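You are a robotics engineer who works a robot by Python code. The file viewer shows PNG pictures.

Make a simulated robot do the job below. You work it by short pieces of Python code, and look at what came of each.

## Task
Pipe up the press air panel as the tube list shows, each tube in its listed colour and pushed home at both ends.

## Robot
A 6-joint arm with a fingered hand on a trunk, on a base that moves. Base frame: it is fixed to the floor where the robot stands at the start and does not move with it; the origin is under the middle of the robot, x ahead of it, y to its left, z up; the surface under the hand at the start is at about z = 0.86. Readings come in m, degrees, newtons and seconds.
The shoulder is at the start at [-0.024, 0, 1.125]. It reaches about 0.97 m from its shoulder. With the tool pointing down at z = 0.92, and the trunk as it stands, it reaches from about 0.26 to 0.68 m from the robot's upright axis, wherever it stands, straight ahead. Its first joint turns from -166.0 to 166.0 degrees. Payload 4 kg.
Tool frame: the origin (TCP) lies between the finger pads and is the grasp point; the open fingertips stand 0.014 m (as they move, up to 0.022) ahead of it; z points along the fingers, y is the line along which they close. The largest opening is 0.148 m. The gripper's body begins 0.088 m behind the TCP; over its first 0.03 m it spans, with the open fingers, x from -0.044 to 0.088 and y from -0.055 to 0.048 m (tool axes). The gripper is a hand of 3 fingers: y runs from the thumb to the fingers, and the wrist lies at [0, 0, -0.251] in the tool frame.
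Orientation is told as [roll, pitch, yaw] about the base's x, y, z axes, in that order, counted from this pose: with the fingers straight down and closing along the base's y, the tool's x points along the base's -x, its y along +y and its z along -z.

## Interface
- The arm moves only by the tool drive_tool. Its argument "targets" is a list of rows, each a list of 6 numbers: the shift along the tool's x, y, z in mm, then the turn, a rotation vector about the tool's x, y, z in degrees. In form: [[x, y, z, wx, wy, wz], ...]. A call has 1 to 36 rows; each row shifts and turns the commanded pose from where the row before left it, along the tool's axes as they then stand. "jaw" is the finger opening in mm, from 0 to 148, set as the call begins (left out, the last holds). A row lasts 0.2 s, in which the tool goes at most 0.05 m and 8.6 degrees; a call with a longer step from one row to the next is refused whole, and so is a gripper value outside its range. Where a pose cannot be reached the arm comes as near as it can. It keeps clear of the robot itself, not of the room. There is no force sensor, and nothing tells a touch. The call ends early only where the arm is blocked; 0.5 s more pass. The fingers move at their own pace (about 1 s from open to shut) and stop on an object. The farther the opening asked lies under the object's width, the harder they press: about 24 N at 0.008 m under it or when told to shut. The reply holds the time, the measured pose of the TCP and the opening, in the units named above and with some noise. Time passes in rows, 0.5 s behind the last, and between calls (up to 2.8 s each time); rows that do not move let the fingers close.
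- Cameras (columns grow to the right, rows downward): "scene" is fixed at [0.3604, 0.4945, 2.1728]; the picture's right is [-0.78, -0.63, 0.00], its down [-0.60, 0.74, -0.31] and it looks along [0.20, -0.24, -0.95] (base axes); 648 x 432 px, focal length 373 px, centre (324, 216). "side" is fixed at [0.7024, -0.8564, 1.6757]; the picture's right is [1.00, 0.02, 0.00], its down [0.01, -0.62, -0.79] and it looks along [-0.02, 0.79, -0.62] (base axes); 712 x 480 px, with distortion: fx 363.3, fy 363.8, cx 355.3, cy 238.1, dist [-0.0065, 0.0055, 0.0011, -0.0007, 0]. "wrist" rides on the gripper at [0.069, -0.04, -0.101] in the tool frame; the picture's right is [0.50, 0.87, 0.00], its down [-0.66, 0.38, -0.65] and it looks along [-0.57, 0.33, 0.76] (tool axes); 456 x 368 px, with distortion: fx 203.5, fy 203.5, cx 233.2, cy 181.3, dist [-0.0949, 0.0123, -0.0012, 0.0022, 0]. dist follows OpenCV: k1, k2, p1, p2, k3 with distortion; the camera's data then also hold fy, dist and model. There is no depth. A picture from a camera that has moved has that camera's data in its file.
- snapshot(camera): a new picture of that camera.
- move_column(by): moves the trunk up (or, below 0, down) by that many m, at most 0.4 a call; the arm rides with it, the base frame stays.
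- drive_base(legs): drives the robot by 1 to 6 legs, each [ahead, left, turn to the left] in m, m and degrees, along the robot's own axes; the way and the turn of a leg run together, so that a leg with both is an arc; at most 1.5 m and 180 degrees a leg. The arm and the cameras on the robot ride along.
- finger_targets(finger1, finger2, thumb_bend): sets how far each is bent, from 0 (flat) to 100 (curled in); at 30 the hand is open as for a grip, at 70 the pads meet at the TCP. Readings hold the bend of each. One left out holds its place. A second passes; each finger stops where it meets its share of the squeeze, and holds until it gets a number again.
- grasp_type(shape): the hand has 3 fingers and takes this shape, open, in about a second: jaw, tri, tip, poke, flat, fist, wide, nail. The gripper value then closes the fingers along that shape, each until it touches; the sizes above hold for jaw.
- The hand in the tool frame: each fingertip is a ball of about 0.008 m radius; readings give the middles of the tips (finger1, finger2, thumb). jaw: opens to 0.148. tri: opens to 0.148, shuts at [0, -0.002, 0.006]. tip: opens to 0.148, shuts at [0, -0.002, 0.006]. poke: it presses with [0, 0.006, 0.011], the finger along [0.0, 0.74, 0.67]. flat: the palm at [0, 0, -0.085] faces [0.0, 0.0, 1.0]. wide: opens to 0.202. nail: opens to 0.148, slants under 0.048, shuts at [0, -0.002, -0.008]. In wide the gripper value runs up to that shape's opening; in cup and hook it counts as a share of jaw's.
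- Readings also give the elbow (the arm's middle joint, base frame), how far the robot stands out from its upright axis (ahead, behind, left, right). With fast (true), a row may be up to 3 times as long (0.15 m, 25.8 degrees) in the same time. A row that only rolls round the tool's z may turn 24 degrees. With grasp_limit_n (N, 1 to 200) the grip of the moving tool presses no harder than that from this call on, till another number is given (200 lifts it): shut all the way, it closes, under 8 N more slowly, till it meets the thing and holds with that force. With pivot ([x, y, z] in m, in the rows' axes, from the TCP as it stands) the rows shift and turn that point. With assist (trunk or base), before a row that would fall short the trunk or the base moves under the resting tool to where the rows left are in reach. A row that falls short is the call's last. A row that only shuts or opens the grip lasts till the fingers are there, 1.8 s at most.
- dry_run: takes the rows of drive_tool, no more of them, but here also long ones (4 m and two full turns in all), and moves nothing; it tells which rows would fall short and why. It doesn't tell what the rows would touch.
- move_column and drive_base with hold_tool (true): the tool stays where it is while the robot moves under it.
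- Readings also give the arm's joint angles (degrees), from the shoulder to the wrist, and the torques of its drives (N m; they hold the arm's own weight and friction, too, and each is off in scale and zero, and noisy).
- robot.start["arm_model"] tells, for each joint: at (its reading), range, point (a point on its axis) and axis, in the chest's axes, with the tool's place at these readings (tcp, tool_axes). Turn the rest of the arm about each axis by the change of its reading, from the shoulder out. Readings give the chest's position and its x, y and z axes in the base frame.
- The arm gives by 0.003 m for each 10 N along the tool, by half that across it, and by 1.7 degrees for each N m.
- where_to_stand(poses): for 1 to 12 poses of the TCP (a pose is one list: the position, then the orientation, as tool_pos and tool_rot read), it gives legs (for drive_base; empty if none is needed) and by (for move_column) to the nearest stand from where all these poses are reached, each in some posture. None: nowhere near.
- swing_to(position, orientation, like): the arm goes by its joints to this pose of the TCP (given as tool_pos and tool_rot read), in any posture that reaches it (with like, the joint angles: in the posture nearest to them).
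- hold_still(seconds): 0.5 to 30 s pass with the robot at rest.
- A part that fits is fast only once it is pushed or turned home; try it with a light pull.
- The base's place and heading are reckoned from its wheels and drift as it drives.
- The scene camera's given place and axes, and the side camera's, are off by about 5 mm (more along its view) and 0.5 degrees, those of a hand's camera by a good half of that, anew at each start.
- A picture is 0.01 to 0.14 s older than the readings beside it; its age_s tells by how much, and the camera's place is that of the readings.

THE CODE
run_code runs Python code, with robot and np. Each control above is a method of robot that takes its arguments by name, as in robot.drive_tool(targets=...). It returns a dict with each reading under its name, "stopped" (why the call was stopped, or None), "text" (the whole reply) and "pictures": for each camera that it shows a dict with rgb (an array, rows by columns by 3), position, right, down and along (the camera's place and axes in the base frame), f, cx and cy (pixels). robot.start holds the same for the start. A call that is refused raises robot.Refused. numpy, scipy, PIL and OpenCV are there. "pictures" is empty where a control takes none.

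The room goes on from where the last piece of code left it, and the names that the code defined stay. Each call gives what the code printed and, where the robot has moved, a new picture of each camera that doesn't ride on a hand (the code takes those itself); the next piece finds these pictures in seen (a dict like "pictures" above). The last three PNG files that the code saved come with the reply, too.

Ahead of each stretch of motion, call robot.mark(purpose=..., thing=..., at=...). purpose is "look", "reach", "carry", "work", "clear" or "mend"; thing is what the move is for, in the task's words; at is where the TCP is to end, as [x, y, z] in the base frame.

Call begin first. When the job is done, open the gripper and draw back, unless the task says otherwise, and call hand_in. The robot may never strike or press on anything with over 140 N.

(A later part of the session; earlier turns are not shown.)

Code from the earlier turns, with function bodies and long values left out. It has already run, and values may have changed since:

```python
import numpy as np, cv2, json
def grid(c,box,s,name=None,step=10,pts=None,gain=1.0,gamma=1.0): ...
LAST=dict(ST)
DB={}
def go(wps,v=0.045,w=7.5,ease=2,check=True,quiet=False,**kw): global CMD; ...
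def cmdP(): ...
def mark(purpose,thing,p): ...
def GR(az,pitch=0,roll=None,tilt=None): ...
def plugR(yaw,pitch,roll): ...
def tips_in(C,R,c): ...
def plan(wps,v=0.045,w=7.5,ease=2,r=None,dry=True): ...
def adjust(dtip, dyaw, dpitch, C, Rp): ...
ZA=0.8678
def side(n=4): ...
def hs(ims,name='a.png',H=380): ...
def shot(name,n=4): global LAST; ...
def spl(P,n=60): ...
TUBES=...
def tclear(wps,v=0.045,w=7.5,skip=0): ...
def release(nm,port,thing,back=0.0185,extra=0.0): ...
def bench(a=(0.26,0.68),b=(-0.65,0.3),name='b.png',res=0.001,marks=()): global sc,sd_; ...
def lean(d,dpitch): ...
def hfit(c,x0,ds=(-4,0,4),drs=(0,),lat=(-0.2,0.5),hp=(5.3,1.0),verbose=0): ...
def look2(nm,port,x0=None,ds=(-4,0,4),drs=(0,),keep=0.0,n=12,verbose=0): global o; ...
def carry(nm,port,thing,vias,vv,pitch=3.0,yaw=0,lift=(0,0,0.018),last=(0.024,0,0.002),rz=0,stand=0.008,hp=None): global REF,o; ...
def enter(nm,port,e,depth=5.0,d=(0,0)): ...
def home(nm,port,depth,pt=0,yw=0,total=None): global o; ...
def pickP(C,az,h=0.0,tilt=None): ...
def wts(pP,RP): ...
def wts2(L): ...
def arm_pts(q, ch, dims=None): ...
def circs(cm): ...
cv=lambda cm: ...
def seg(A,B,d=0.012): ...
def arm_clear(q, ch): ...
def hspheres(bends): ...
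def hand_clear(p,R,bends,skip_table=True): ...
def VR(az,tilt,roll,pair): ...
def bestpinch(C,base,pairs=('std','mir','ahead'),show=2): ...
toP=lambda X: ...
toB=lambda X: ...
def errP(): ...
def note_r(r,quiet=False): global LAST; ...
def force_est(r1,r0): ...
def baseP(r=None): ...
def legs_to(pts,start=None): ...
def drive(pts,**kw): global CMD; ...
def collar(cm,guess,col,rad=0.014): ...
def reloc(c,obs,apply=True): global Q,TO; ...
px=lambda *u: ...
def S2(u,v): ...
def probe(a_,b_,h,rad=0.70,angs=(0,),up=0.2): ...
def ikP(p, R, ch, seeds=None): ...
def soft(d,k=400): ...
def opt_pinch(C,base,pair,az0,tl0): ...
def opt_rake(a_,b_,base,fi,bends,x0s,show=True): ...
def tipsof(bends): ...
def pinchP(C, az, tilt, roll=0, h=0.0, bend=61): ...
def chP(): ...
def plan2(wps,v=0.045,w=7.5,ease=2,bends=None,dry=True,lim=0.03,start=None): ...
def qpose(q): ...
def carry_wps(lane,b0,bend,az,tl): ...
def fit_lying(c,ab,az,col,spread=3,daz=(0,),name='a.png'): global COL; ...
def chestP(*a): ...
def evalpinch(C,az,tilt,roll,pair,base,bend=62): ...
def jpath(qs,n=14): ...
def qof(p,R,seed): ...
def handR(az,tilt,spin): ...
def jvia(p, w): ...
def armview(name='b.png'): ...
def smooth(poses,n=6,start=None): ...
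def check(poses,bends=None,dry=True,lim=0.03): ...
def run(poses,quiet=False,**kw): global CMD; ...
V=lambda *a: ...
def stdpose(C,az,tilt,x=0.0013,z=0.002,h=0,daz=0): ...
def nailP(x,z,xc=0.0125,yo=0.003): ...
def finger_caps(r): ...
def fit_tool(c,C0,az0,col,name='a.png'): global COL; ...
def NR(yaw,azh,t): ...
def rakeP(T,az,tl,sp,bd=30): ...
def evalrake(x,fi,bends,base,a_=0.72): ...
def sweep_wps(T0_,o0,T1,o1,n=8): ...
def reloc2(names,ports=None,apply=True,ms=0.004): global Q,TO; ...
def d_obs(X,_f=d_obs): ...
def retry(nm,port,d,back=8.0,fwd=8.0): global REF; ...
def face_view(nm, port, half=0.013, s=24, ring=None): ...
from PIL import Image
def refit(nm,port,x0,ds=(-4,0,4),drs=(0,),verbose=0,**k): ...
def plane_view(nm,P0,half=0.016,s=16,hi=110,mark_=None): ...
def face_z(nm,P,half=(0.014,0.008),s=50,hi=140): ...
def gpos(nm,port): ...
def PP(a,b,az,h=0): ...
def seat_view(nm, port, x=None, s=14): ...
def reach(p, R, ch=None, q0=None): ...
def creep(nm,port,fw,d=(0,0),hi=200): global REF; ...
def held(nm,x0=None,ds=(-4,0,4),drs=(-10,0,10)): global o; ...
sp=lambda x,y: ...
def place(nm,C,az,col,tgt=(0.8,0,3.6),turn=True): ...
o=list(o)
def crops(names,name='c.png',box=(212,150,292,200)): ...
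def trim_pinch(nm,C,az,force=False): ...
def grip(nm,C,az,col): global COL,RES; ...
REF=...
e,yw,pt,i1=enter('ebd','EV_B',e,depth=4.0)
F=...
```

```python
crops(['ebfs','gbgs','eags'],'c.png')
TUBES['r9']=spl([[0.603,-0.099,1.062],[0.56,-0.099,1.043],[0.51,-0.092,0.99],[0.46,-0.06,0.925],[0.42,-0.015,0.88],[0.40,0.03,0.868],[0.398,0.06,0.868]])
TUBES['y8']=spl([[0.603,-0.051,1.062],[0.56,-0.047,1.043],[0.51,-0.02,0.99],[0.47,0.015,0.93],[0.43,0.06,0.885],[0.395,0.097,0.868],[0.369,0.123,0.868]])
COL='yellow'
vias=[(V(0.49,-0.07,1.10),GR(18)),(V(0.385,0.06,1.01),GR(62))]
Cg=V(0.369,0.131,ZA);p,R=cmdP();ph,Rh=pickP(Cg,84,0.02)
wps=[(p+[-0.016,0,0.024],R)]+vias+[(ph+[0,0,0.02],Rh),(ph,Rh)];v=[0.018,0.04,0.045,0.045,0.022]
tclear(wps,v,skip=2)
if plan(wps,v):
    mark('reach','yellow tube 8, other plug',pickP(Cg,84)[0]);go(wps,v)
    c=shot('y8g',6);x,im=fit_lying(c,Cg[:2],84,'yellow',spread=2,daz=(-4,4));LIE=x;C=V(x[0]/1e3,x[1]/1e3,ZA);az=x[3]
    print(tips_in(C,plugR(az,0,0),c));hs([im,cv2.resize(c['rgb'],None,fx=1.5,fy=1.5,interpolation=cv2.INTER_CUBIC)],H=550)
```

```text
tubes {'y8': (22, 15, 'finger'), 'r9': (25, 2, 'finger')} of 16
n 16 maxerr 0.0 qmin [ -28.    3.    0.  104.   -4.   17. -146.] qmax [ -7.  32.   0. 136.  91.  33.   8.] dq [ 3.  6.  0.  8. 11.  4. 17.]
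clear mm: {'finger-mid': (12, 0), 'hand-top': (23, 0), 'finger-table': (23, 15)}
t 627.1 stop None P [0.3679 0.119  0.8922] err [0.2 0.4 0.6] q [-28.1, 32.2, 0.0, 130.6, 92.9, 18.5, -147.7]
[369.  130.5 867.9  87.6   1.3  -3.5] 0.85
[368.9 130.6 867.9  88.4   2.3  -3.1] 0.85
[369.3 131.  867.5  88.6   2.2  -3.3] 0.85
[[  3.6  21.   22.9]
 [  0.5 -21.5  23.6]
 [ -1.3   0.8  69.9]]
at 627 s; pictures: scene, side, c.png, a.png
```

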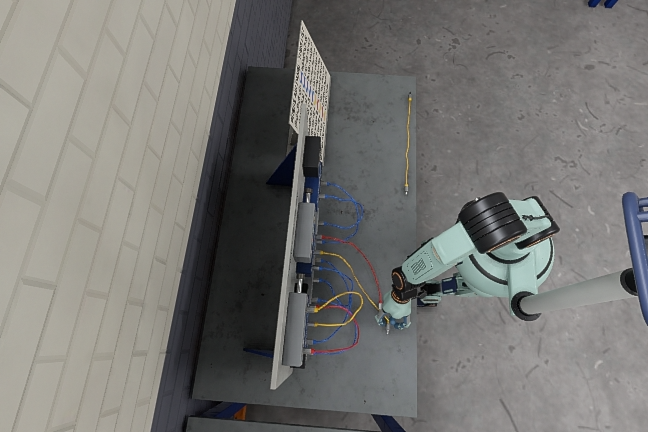

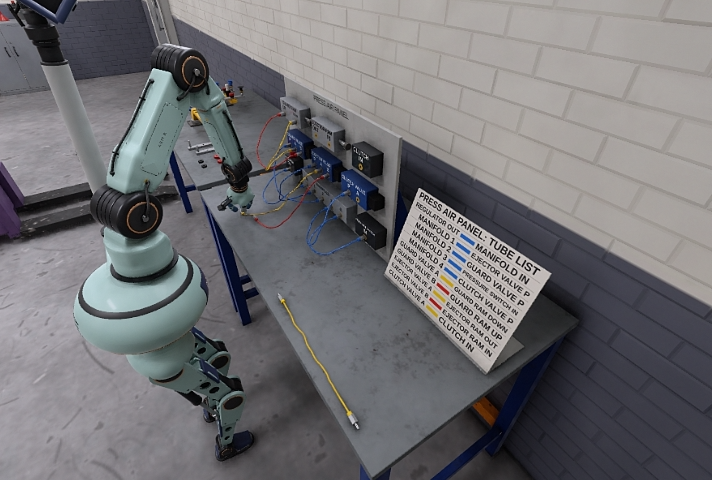

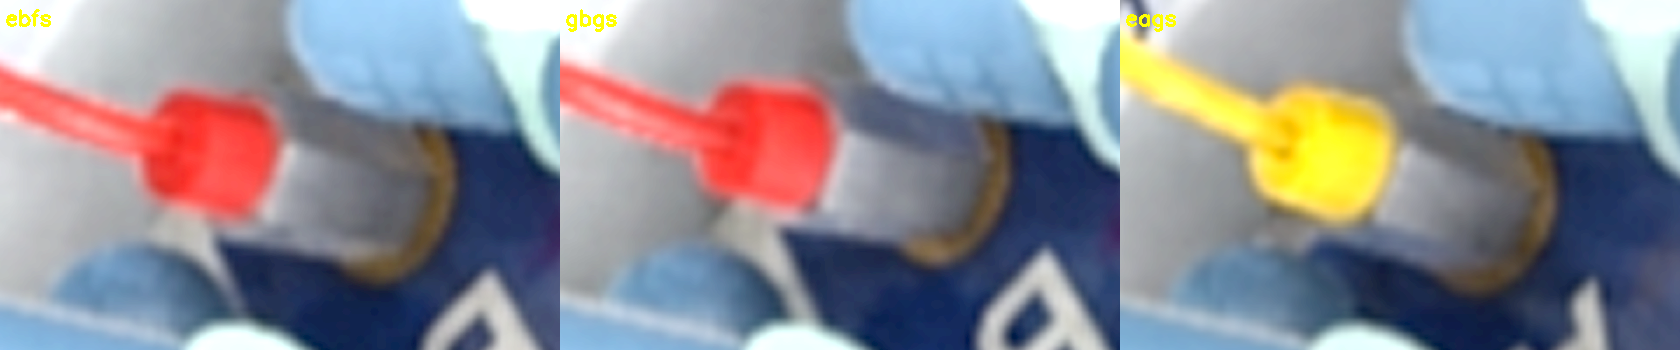

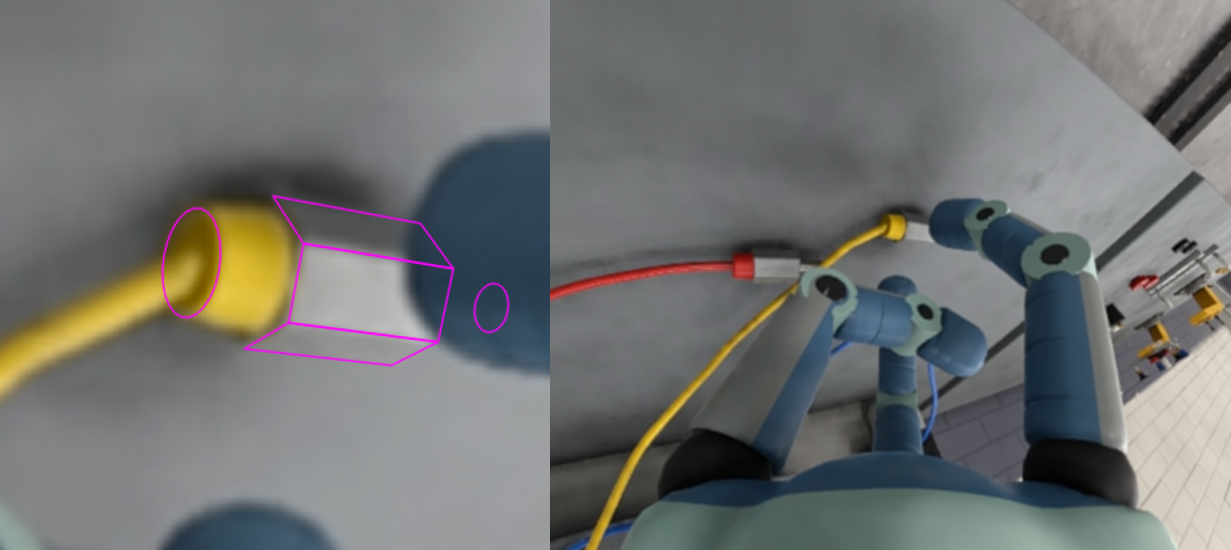

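```python
TG=V(0.8,0,3.6);AX=-0.0023
print(grip('y8h',C,az,'yellow'))
```

```text
y8h lie [369.  130.7 867.4  87.   -0.5  -1.8] cost 0.83 tips [[0.8, 20.3, 2.4], [0.9, -22.3, 3.1]] err [ 0.4 -0.  -0.9]
trim mm [-0.8  0.   0.7] deg 0.7
y8h2 lie [368.8 131.1 867.8  86.5   0.2  -3.2] cost 0.82 tips [[0.1, 21.9, 3.8], [0.5, -20.7, 4.6]] err [-0.2  0.4 -0.1]
pinch [[11.3, 1.7, -0.1], [-11.2, 2.5, -0.7]] [71.0, 71.0, 100.0] dz 1.0
  0.723 [  4.8   0.4  -3.6   2.1   6.4 -11.7]
  0.726 [  4.8   0.4  -3.7   1.6   6.2 -12. ]
  0.729 [  5.    0.2  -3.8   1.2   6.1 -12.9]
pinch at [-4.7 -0.2  5.2] [  4.9   0.3  -3.8   1.6   6.2 -11.9]
True
at 630 s; pictures: scene, side, a.png
```

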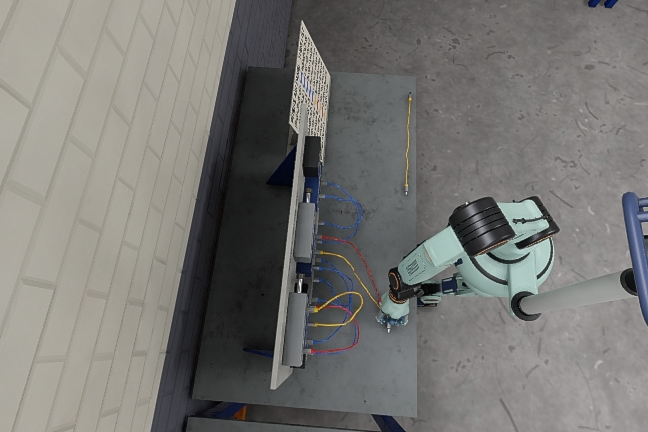

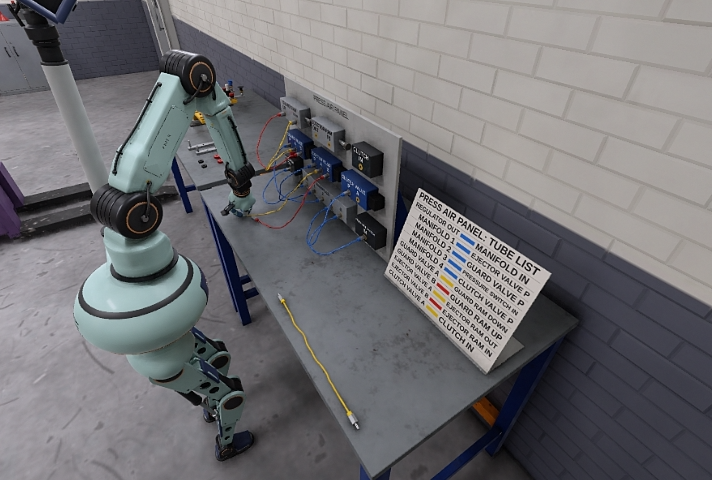

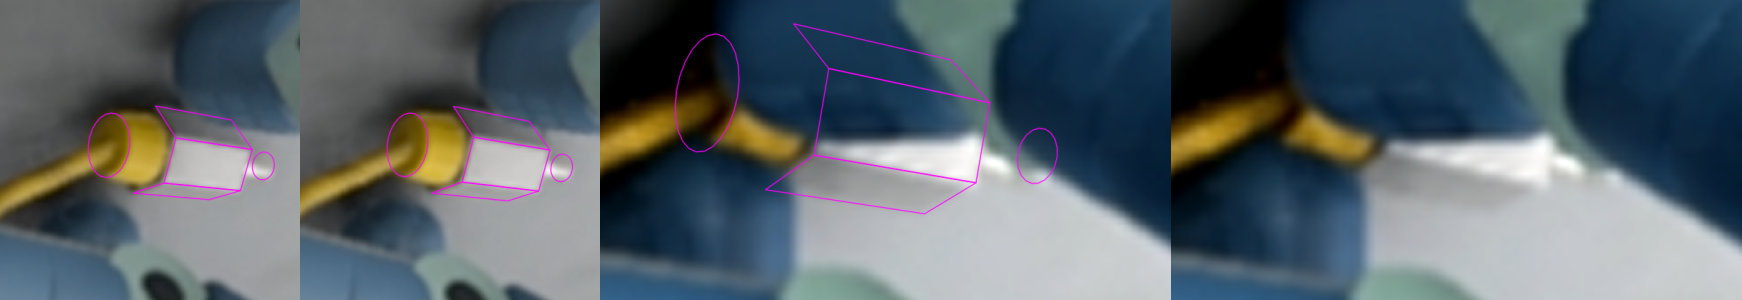

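```python
TUBES.pop('y8')
res=carry('eoa','ER_OUT','yellow tube 8 to EJECTOR RAM OUT',[(V(0.378,0.092,0.965),GR(78)),(V(0.41,0.005,1.09),GR(54)),(V(0.495,-0.028,1.175),GR(20))],[0.033,0.045,0.042],pitch=7,stand=0.010,lift=(0.003,0.0,0.018),last=(0.026,0,0),rz=3)
```

```text
tubes {} of 19
n 19 maxerr 0.0 qmin [ -27.   -2.    0.   92.   -8.   20. -150.] qmax [-15.  35.   0. 134.  90.  52.  20.] dq [ 3.  6.  0.  8. 10.  6. 14.]
clear mm: {'finger-table': (8, 0), 'finger-top': (27, 18)}
t 633.9 stop None P [ 0.5831 -0.0243  1.1861] err [-0.2  0.6 -0.1] q [-16.9, 14.1, 0.0, 92.3, -7.9, 51.7, 19.9]
  1.088 [ 10.6  -1.4  -4.9 -12.2   4.4  -6.4]
  1.522 [  6.3  -2.   -3.9 -15.7  -3.6 -19. ]
  1.522 [  7.3  -1.7  -3.9 -13.4  -1.6 -14. ]
  1.531 [  5.5  -1.4  -2.8 -13.6  -0.5 -21.1]
eoa 1.09 [ 10.6  -1.4  -4.9 -12.2   4.4  -6.4] sp 9.3 pinch [-10.1  -0.8   6.3] ring [ 0.8 -4.2] 23/-2 | tip-ring [-4.2 -7.4 -3.8] u -8.0 v 2.5 yaw -12.2 pitch -1.8 | tips [[10.5, 2.3, 0.4], [-10.6, 2.4, -0.1]] err [-1.1  0.3 -0.5]
eoa M_IN [-1.6  1.1] vis 0.30 cost 0.05 con 29 dist 0.351
eoa M1 [0.  1.4] vis 1.04 cost 0.17 con 20 dist 0.351
eoa M2 [0.3 0.3] vis 1.04 cost 0.16 con 19 dist 0.362
eoa PS [-1.  -2.7] vis 0.67 cost 0.06 con 26 dist 0.514
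eoa EV_B [-2.8 -0. ] vis 1.03 cost 7.46 con 32 dist 0.280
at 634 s; pictures: scene, side, a.png
```

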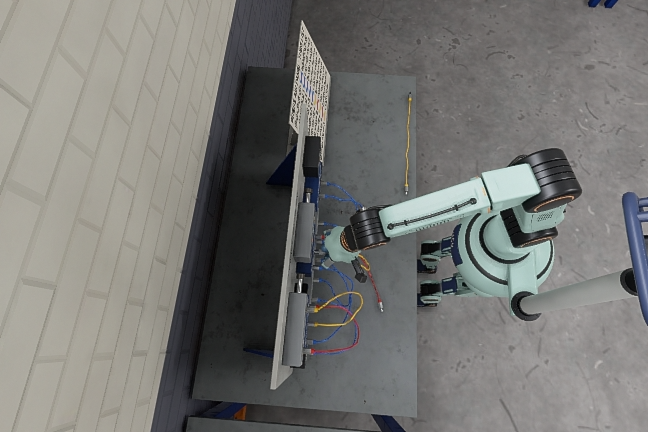

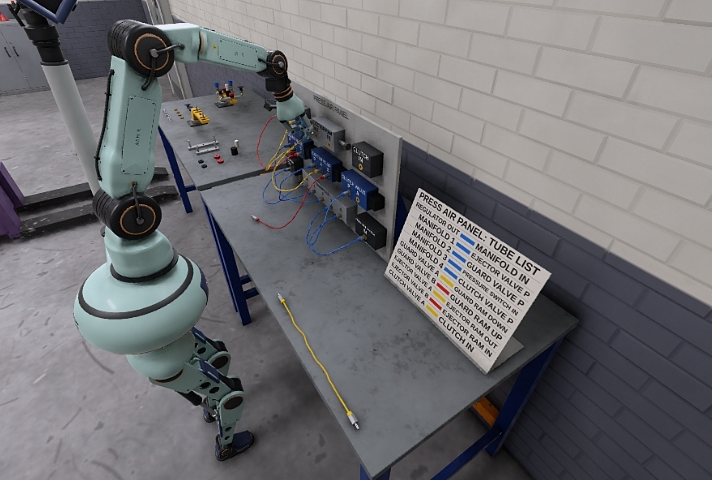

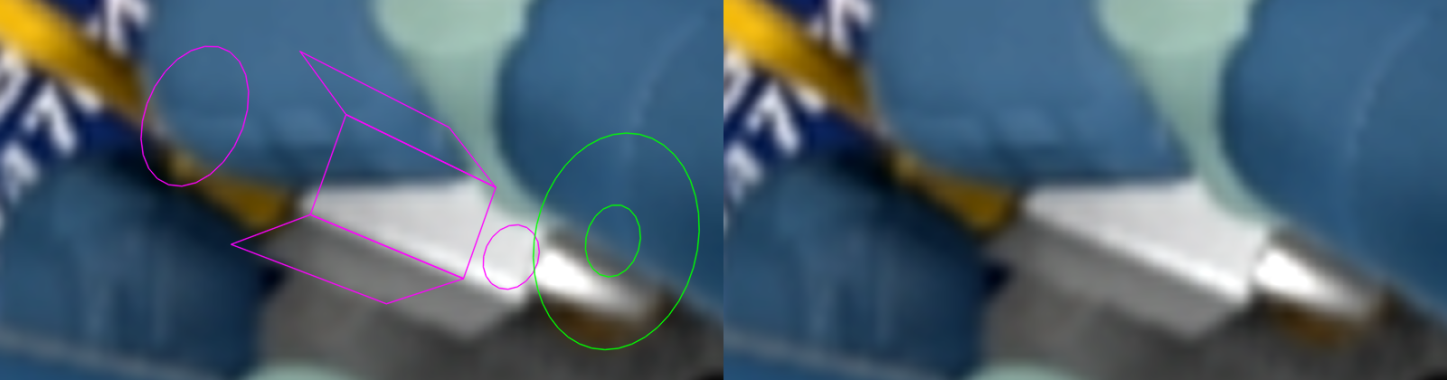

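```python
R_=[]
for pt0,yw0 in((18,0),(24,3),(20,-4),(26,8)):
    f,sp=hfit(DB['eoa'],np.array([10.5,0,-2.8,yw0,pt0,-5.]),ds=(0,),drs=(-6,4),verbose=2);R_.append(f)
f=min(R_,key=lambda q:q[0])
e,yw,pt,i1=look2('eob','ER_OUT',x0=f[1],ds=(-2,0,2),verbose=3);hs([i1],H=380)
Image.fromarray(np.hstack([grid(side(2),(250,90,350,230),5,None,0),cv2.resize(DB['eob']['rgb'],None,fx=2,fy=2,interpolation=cv2.INTER_CUBIC)[:700]])).save('b.png')
```

```text
0.857 [11.  -0.  -2.9  0.3 22.6 -7.7]
  0.860 [10.3  0.4 -2.4  0.  22.2 -7.3]
  0.870 [10.3  0.4 -2.4  0.  21.8 -8. ]
  0.875 [10.3  0.4 -2.5  0.8 23.2 -8.2]
  0.811 [11.   0.2 -2.9 -0.5 22.3 -7.2]
  0.816 [11.3  0.2 -2.9 -1.1 21.8 -6.6]
  0.892 [10.3  0.3 -2.5  0.5 22.  -7.9]
  0.913 [ 9.7  0.8 -2.  -0.6 20.6 -7.9]
  0.819 [11.2 -0.  -3.1  0.5 23.7 -7.8]
  0.831 [10.9  0.2 -2.8 -0.3 22.4 -7.5]
  0.858 [10.6  0.2 -2.7 -0.  22.6 -7.5]
eob 0.82 [11.   0.1 -2.9  0.1 23.1 -7.6] sp 1.0 pinch [-8.7 -0.1  7.5] ring [-0.6 -0.3] 21/15 | tip-ring [-4.2  1.8  9.3] u 7.9 v 5.3 yaw 0.1 pitch 16.7 | tips [[10.5, 2.3, 0.4], [-10.6, 2.4, -0.1]] err [-1.1  0.3 -0.5]
at 634 s; pictures: a.png, b.png
```

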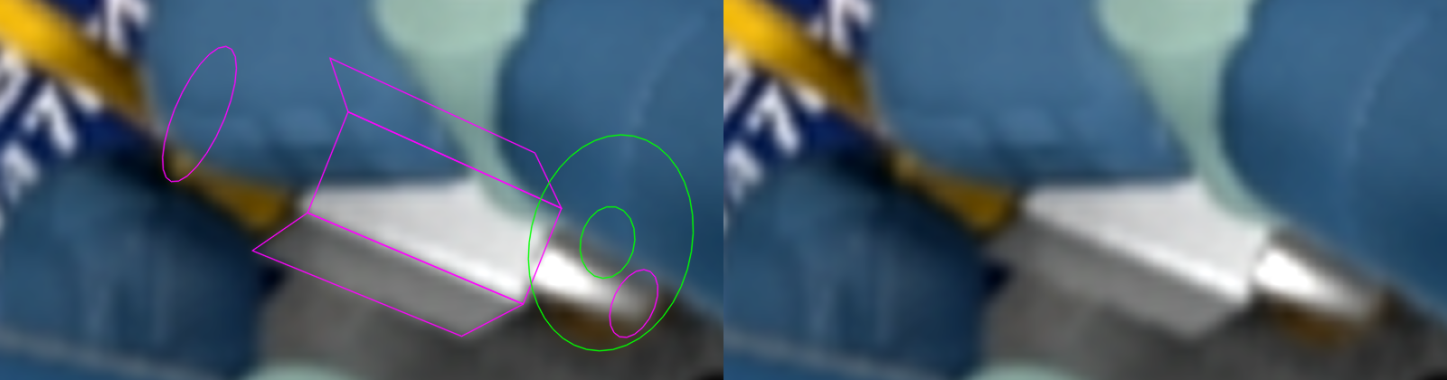

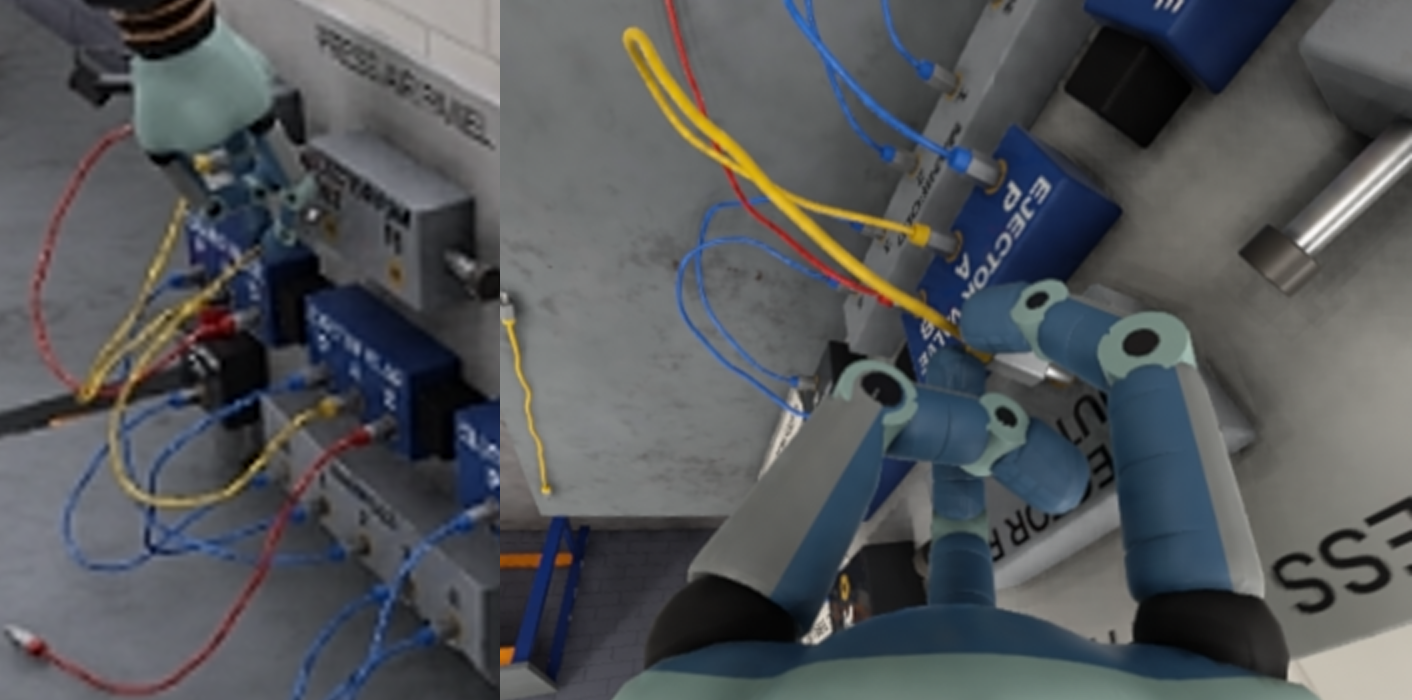

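```python
mark('work','yellow tube 8 into EJECTOR RAM OUT',cmdP()[0]+[0.02,0,0])
p1,R1=adjust(V(-1.5,-0.8,-4.5)*1e-3,0,-6,o[3],o[4]);p2,R2=adjust(V(0.0,-1.9,-9.5)*1e-3,0,-12,o[3],o[4])
wps=[(p1,R1),(p2,R2)]
if plan(wps,0.006,4):
    go(wps,0.006,4,ease=1,quiet=True);REF=LAST
    e,yw,pt,i1=look2('eoc','ER_OUT',ds=(-2,0,2),verbose=3);Pr=gpos('eoc','ER_OUT');J,I=face_z('eoc',Pr,hi=140);hs([i1,J],H=300)
```

```text
n 5 maxerr 0.0 qmin [-17.  15.   0.  79.  -7.  54.  15.] qmax [-15.  22.   0.  91.  -3.  69.  19.] dq [1. 2. 0. 4. 2. 6. 2.]
clear mm: {'finger-top': (17, 4)}
  0.780 [10.8  0.1 -2.7 -1.3 21.8 -6.7]
  0.784 [10.7  0.2 -2.7 -0.2 23.1 -7. ]
  0.785 [10.3  0.5 -2.4 -0.5 22.6 -6.4]
eoc 0.78 [10.6  0.3 -2.6 -0.7 22.5 -6.7] sp 1.2 pinch [-8.5 -0.4  6.9] ring [-1.  -2.2] 64/38 | tip-ring [-4.6 -1.   1.1] u 0.1 v 1.5 yaw -0.5 pitch 4.2 | tips [[10.5, 2.3, 0.4], [-10.6, 2.4, -0.1]] err [-1.3 -0.8 -1.2]
  G-ring [-47.4  -1.    5. ] u 2.8 v 4.2 TCP [ 581.9   -27.67 1185.05]
at 635 s; pictures: scene, side, a.png
```

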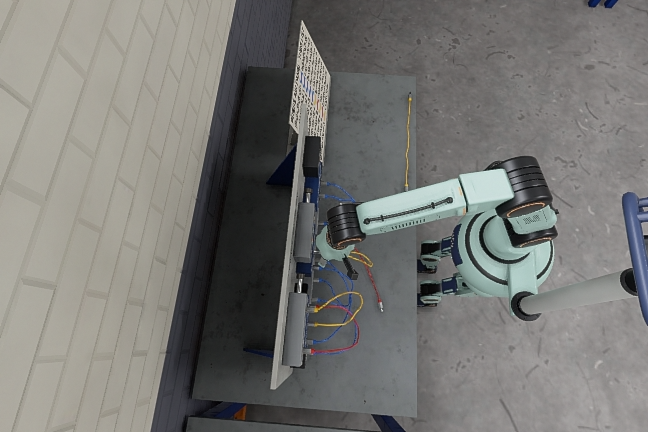

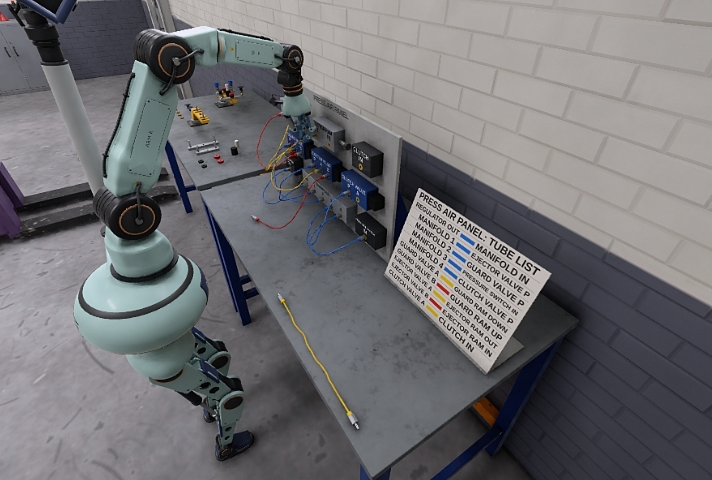

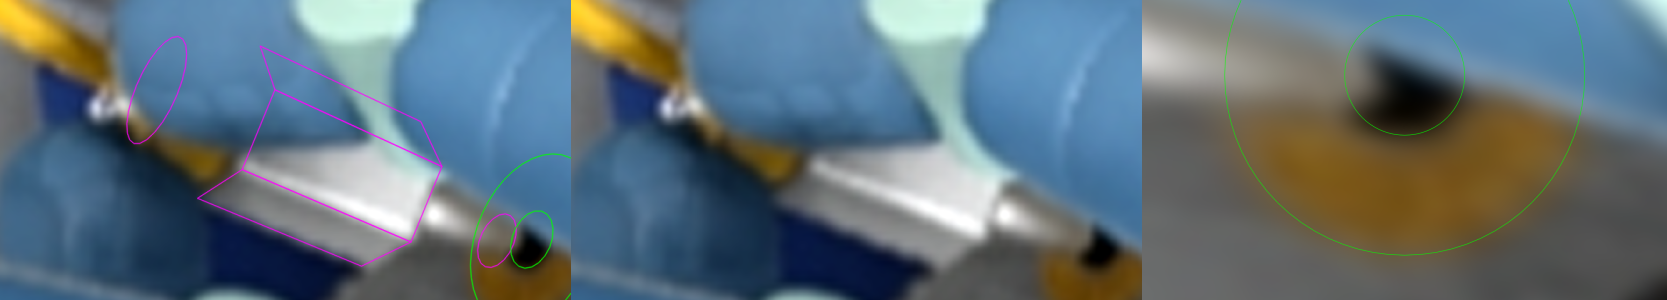

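```python
e=creep('eod','ER_OUT',2.8,(0.2,-1.3),hi=140)
```

```text
F [0.4 0.1 0.2]
eod 0.79 [10.3  0.4 -2.5 -0.7 22.3 -7.2] sp 1.3 pinch [-8.4 -0.5  6.7] ring [-0.7 -1.2] 84/32 | tip-ring [-2.5 -1.  -0.8] u -1.3 v 0.1 yaw -0.6 pitch 4.1 | tips [[10.5, 2.3, 0.4], [-10.6, 2.4, -0.1]] err [-1.9 -0.7 -0.9]
  G-ring [-45.2  -1.    2.9] u 1.3 v 2.7 TCP [ 584.11  -27.35 1184.  ]
at 636 s; pictures: scene, side, a.png
```

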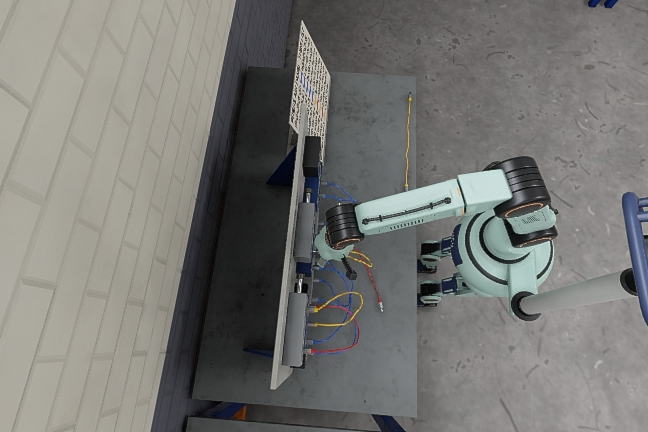

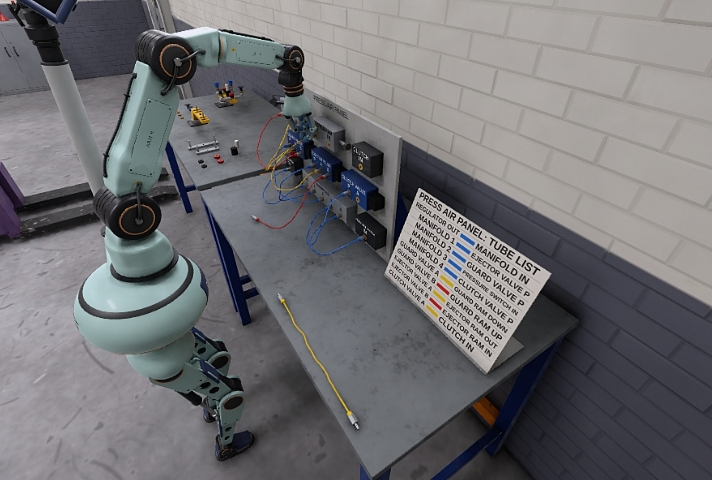

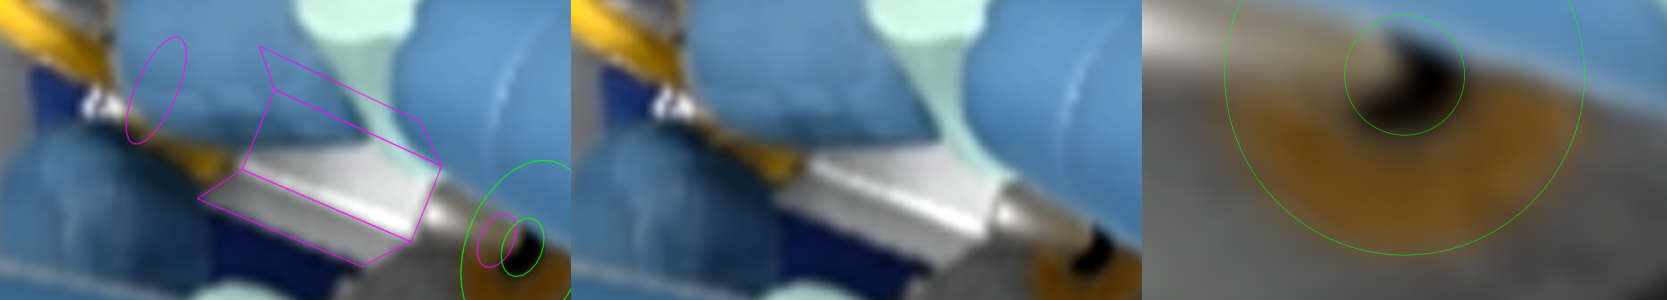

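```python
e=creep('eoe','ER_OUT',1.4,(0.25,0.55),hi=140)
```

```text
F [-0.3 -0.   1.1]
eoe 0.73 [10.3  0.3 -2.4  0.7 23.2 -7.5] sp 1.4 pinch [-8.3 -0.3  6.7] ring [-0.7 -0.6] 94/29 | tip-ring [-0.4 -0.4 -0.6] u -0.7 v -0.1 yaw 0.4 pitch 4.7 | tips [[10.5, 2.3, 0.4], [-10.6, 2.4, -0.1]] err [-1.1 -1.  -1.1]
  G-ring [-43.   -1.    2.7] u 1.2 v 2.6 TCP [ 586.3   -27.38 1184.4 ]
at 637 s; pictures: scene, side, a.png
```

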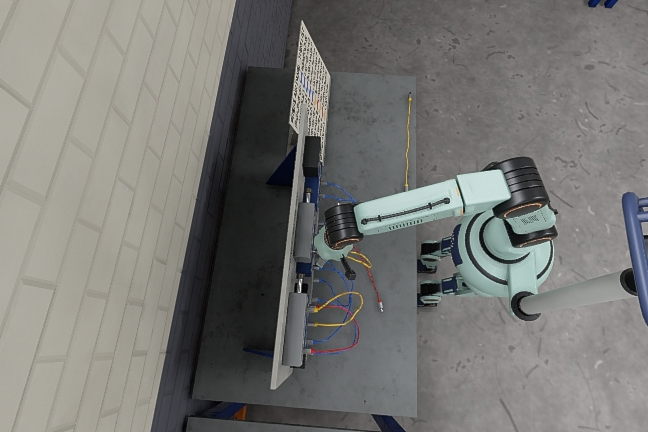

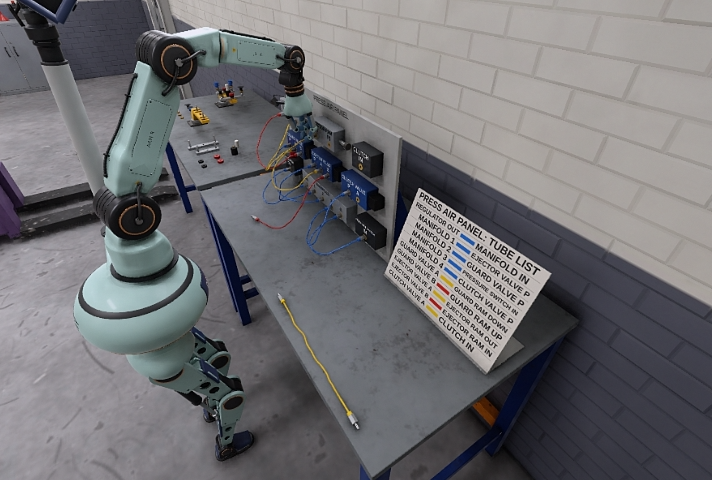

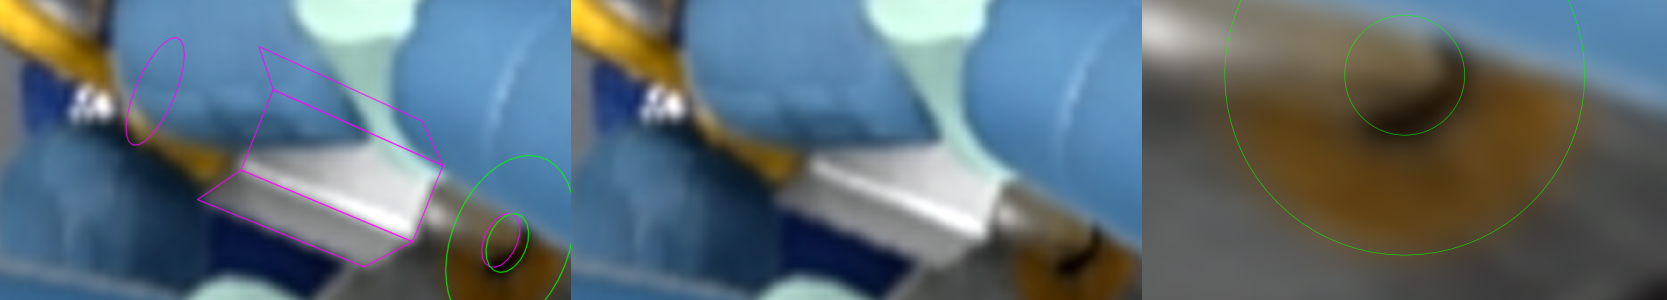

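```python
p,R=cmdP();go([(p+V(0.3,0,0.4)*1e-3,R),(p+V(5.4,0,0.7)*1e-3,R)],v=[0.001,0.004],ease=1,quiet=True);print('F',np.round(force_est(LAST,REF),1))
e,yw,pt,i1=look2('eof','ER_OUT',ds=(-3,0,3));gpos('eof','ER_OUT');hs([i1],H=380)
```

```text
F [2.9 0.  1. ]
eof 0.68 [ 9.6  0.4 -2.7 -0.3 21.6 -7.3] sp 2.0 pinch [-8.9 -0.7  6.9] ring [-0.2 -0.5] 86/25 | tip-ring [ 4.2 -1.4 -0.7] u -1.5 v 0.5 yaw -0.1 pitch 3.3 | tips [[9.9, 1.2, -0.4], [-10.4, 1.0, -0.2]] err [-1.1 -1.3 -0.9]
  G-ring [-39.   -2.    3.7] u 1.2 v 4.0 TCP [ 591.65  -27.68 1185.22]
at 638 s; pictures: scene, side, a.png
```

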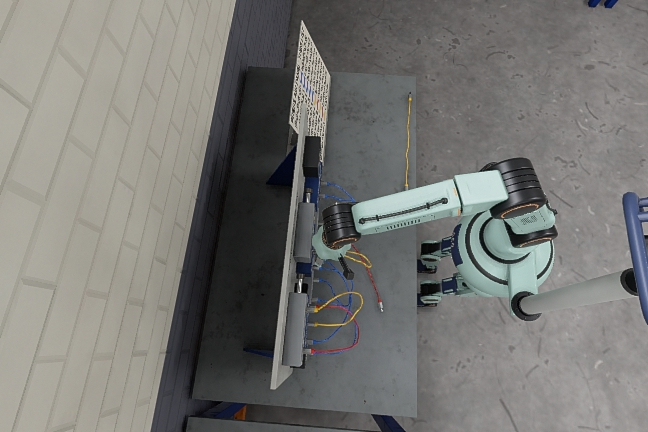

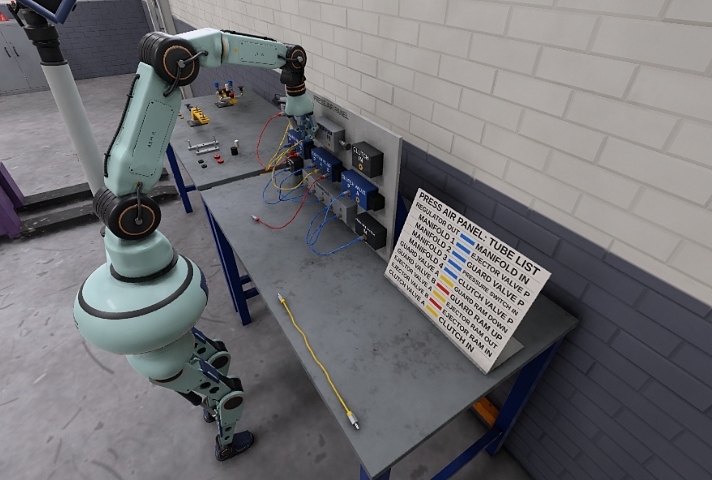

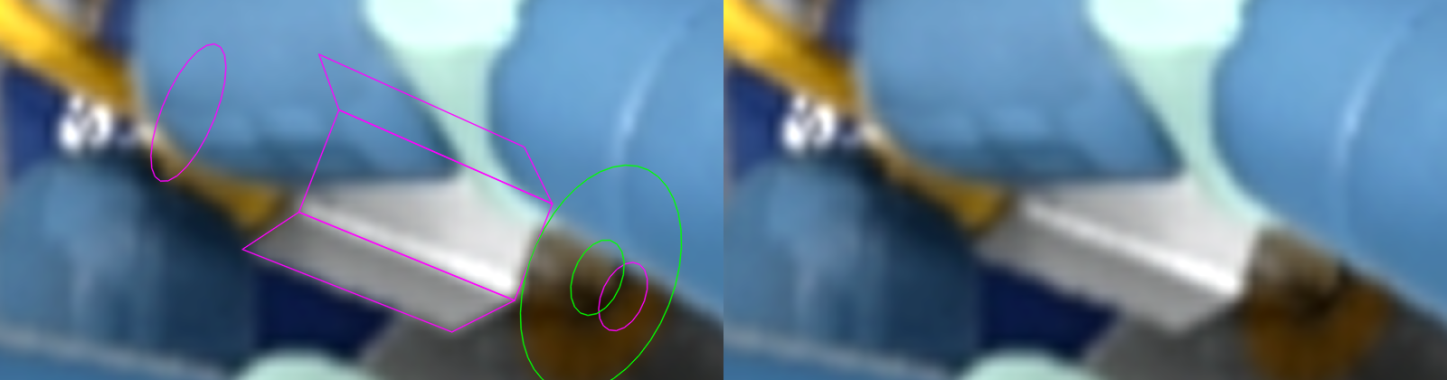

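```python
go([lean([0.0015,0.0004,0.0011],5.5),lean([0.003,0.0008,0.0018],11)],v=0.002,w=2.8,ease=1,quiet=True);print('F',np.round(force_est(LAST,REF),1))
o=list(o);o[1]=o[1]+[-1,0,-1.5,0,-13,0]
e,yw,pt,i1=look2('eog','ER_OUT',ds=(-4,0,4),verbose=3);gpos('eog','ER_OUT');hs([i1],H=380)
```

```text
F [ 5.7  0.2 -1. ]
  0.606 [ 8.7  0.2 -4.7 -0.1  9.8 -7.8]
  0.607 [ 8.3  0.4 -4.4 -0.   9.5 -7.9]
  0.610 [ 8.6  0.2 -4.6 -0.3  9.5 -8.1]
eog 0.61 [ 8.5  0.3 -4.6 -0.1  9.6 -7.9] sp 0.2 pinch [-9.1 -0.6  6.2] ring [-0.7 -0.8] 63/28 | tip-ring [ 4.2 -0.3  0.4] u 0.1 v 0.4 yaw -0.1 pitch 2.2 | tips [[9.8, 0.4, 0.2], [-10.4, 1.0, -0.2]] err [-2.7 -1.4 -0.5]
  G-ring [-39.1  -0.8   4.9] u 2.9 v 4.0 TCP [ 591.96  -26.97 1186.32]
at 639 s; pictures: scene, side, a.png
```

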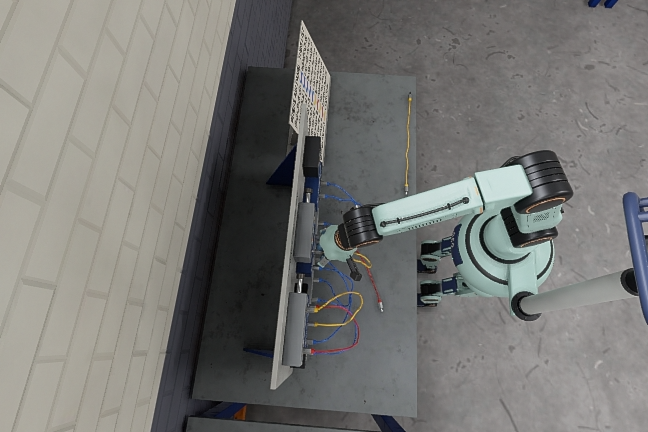

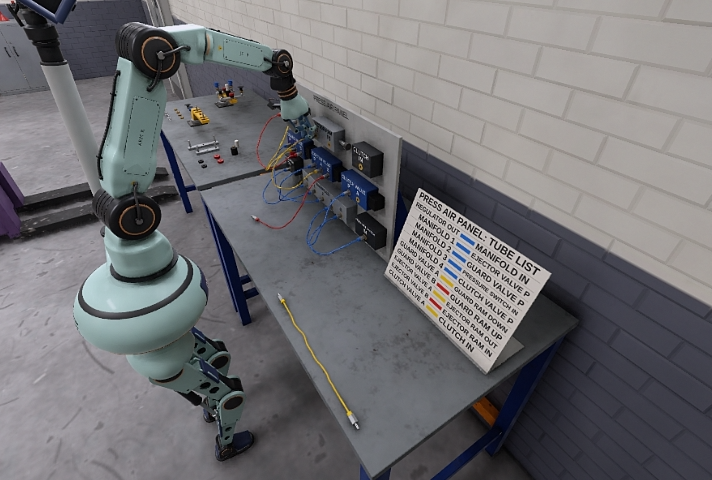

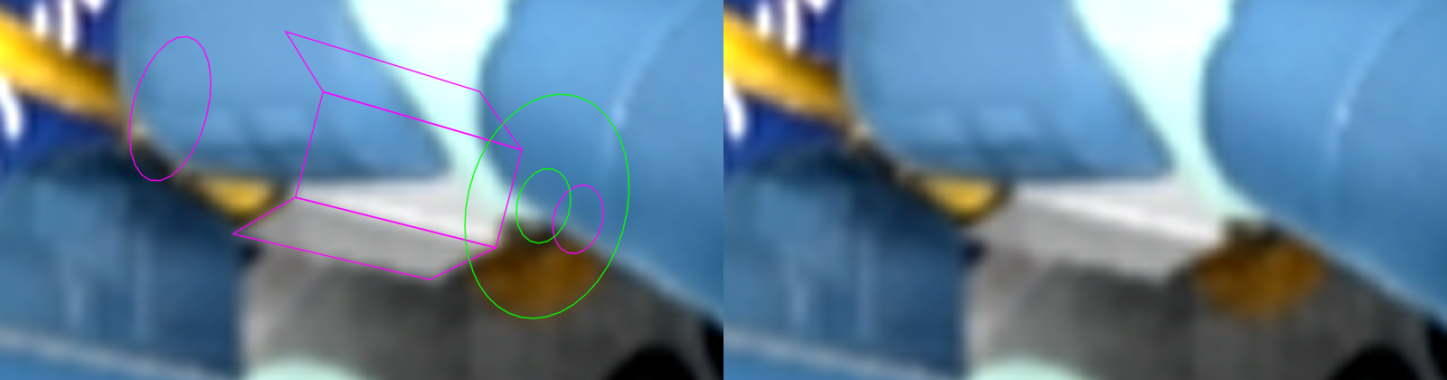

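```python
d=home('eoh','ER_OUT',e[0],pt=2,yw=1,total=21.0e-3);print(d)
```

```text
F [11.8  0.1 -0.4] lean 2.5
eoh fit 1.06 [-0.1  0.2 -6.  -1.4  5.  -7.3] pinch [-6.2 -0.2  6.2] ring [-0.1  0.1] | tip-port [13.5 -0.7  0.2] yaw -1.4 pitch -0.2 tips [[10.0, -4.3, -1.8], [-9.6, -4.4, -2.1]] err [-5.6 -0.6  1.1]
13.486103507919122
at 641 s; pictures: scene, side, a.png
```

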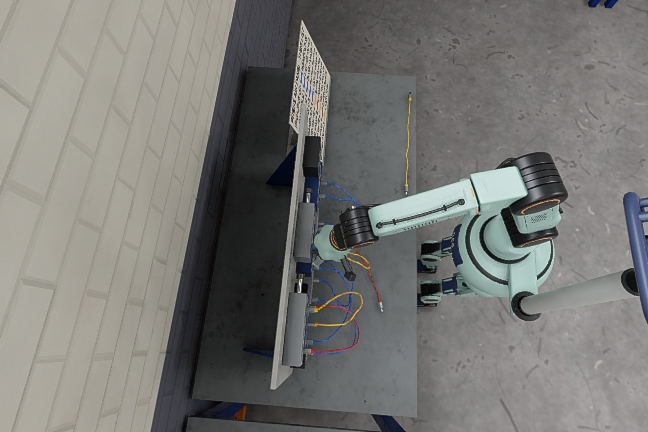

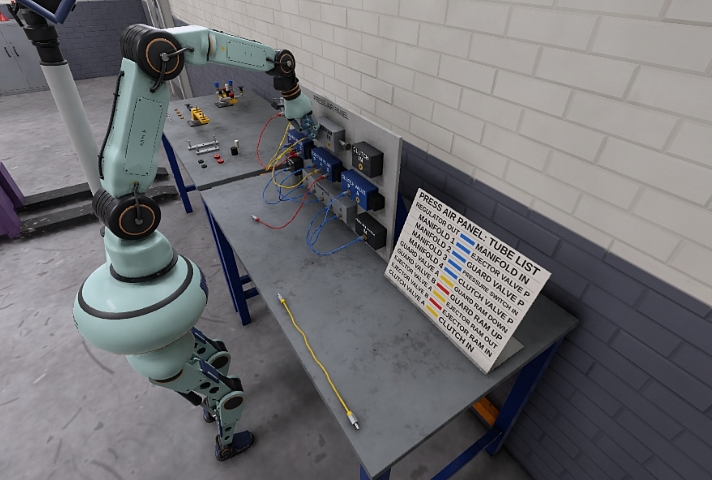

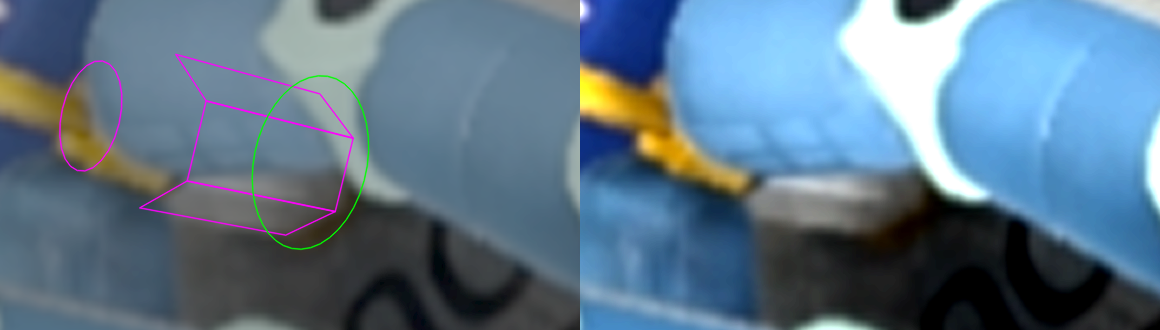

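```python
print(release('eoi','ER_OUT','yellow tube 8 at EJECTOR RAM OUT',back=0.0185,extra=0.003))
if 'eois' in DB:crops(['eois','gdgs','gufs'])
bench(a=(0.26,0.68),b=(-0.45,0.3),res=0.0007)
```

```text
F [15.7 -0.2 -1.1]
F [-2.9  0.8 -1.8]
eoi fit 1.04 [ 7.9  0.6 -4.5 -0.5  5.8 -6.5] pinch [-6.9 -0.6  5.2] ring [-2.7 -3.7] | tip-port [13.4 -0.8  0.6] yaw -0.5 pitch 0.9 tips [[10.1, 1.5, 0.6], [-10.1, 3.3, 1.0]] err [ 1.7 -1.6 -0.3]
ER_OUT seat: cost 0.67 gap 0.5 mm ring [-0.4  0.5] roll,yaw,pitch [52.6 -1.5  0.6]
True
at 643 s; pictures: scene, side, a.png, c.png, b.png
```

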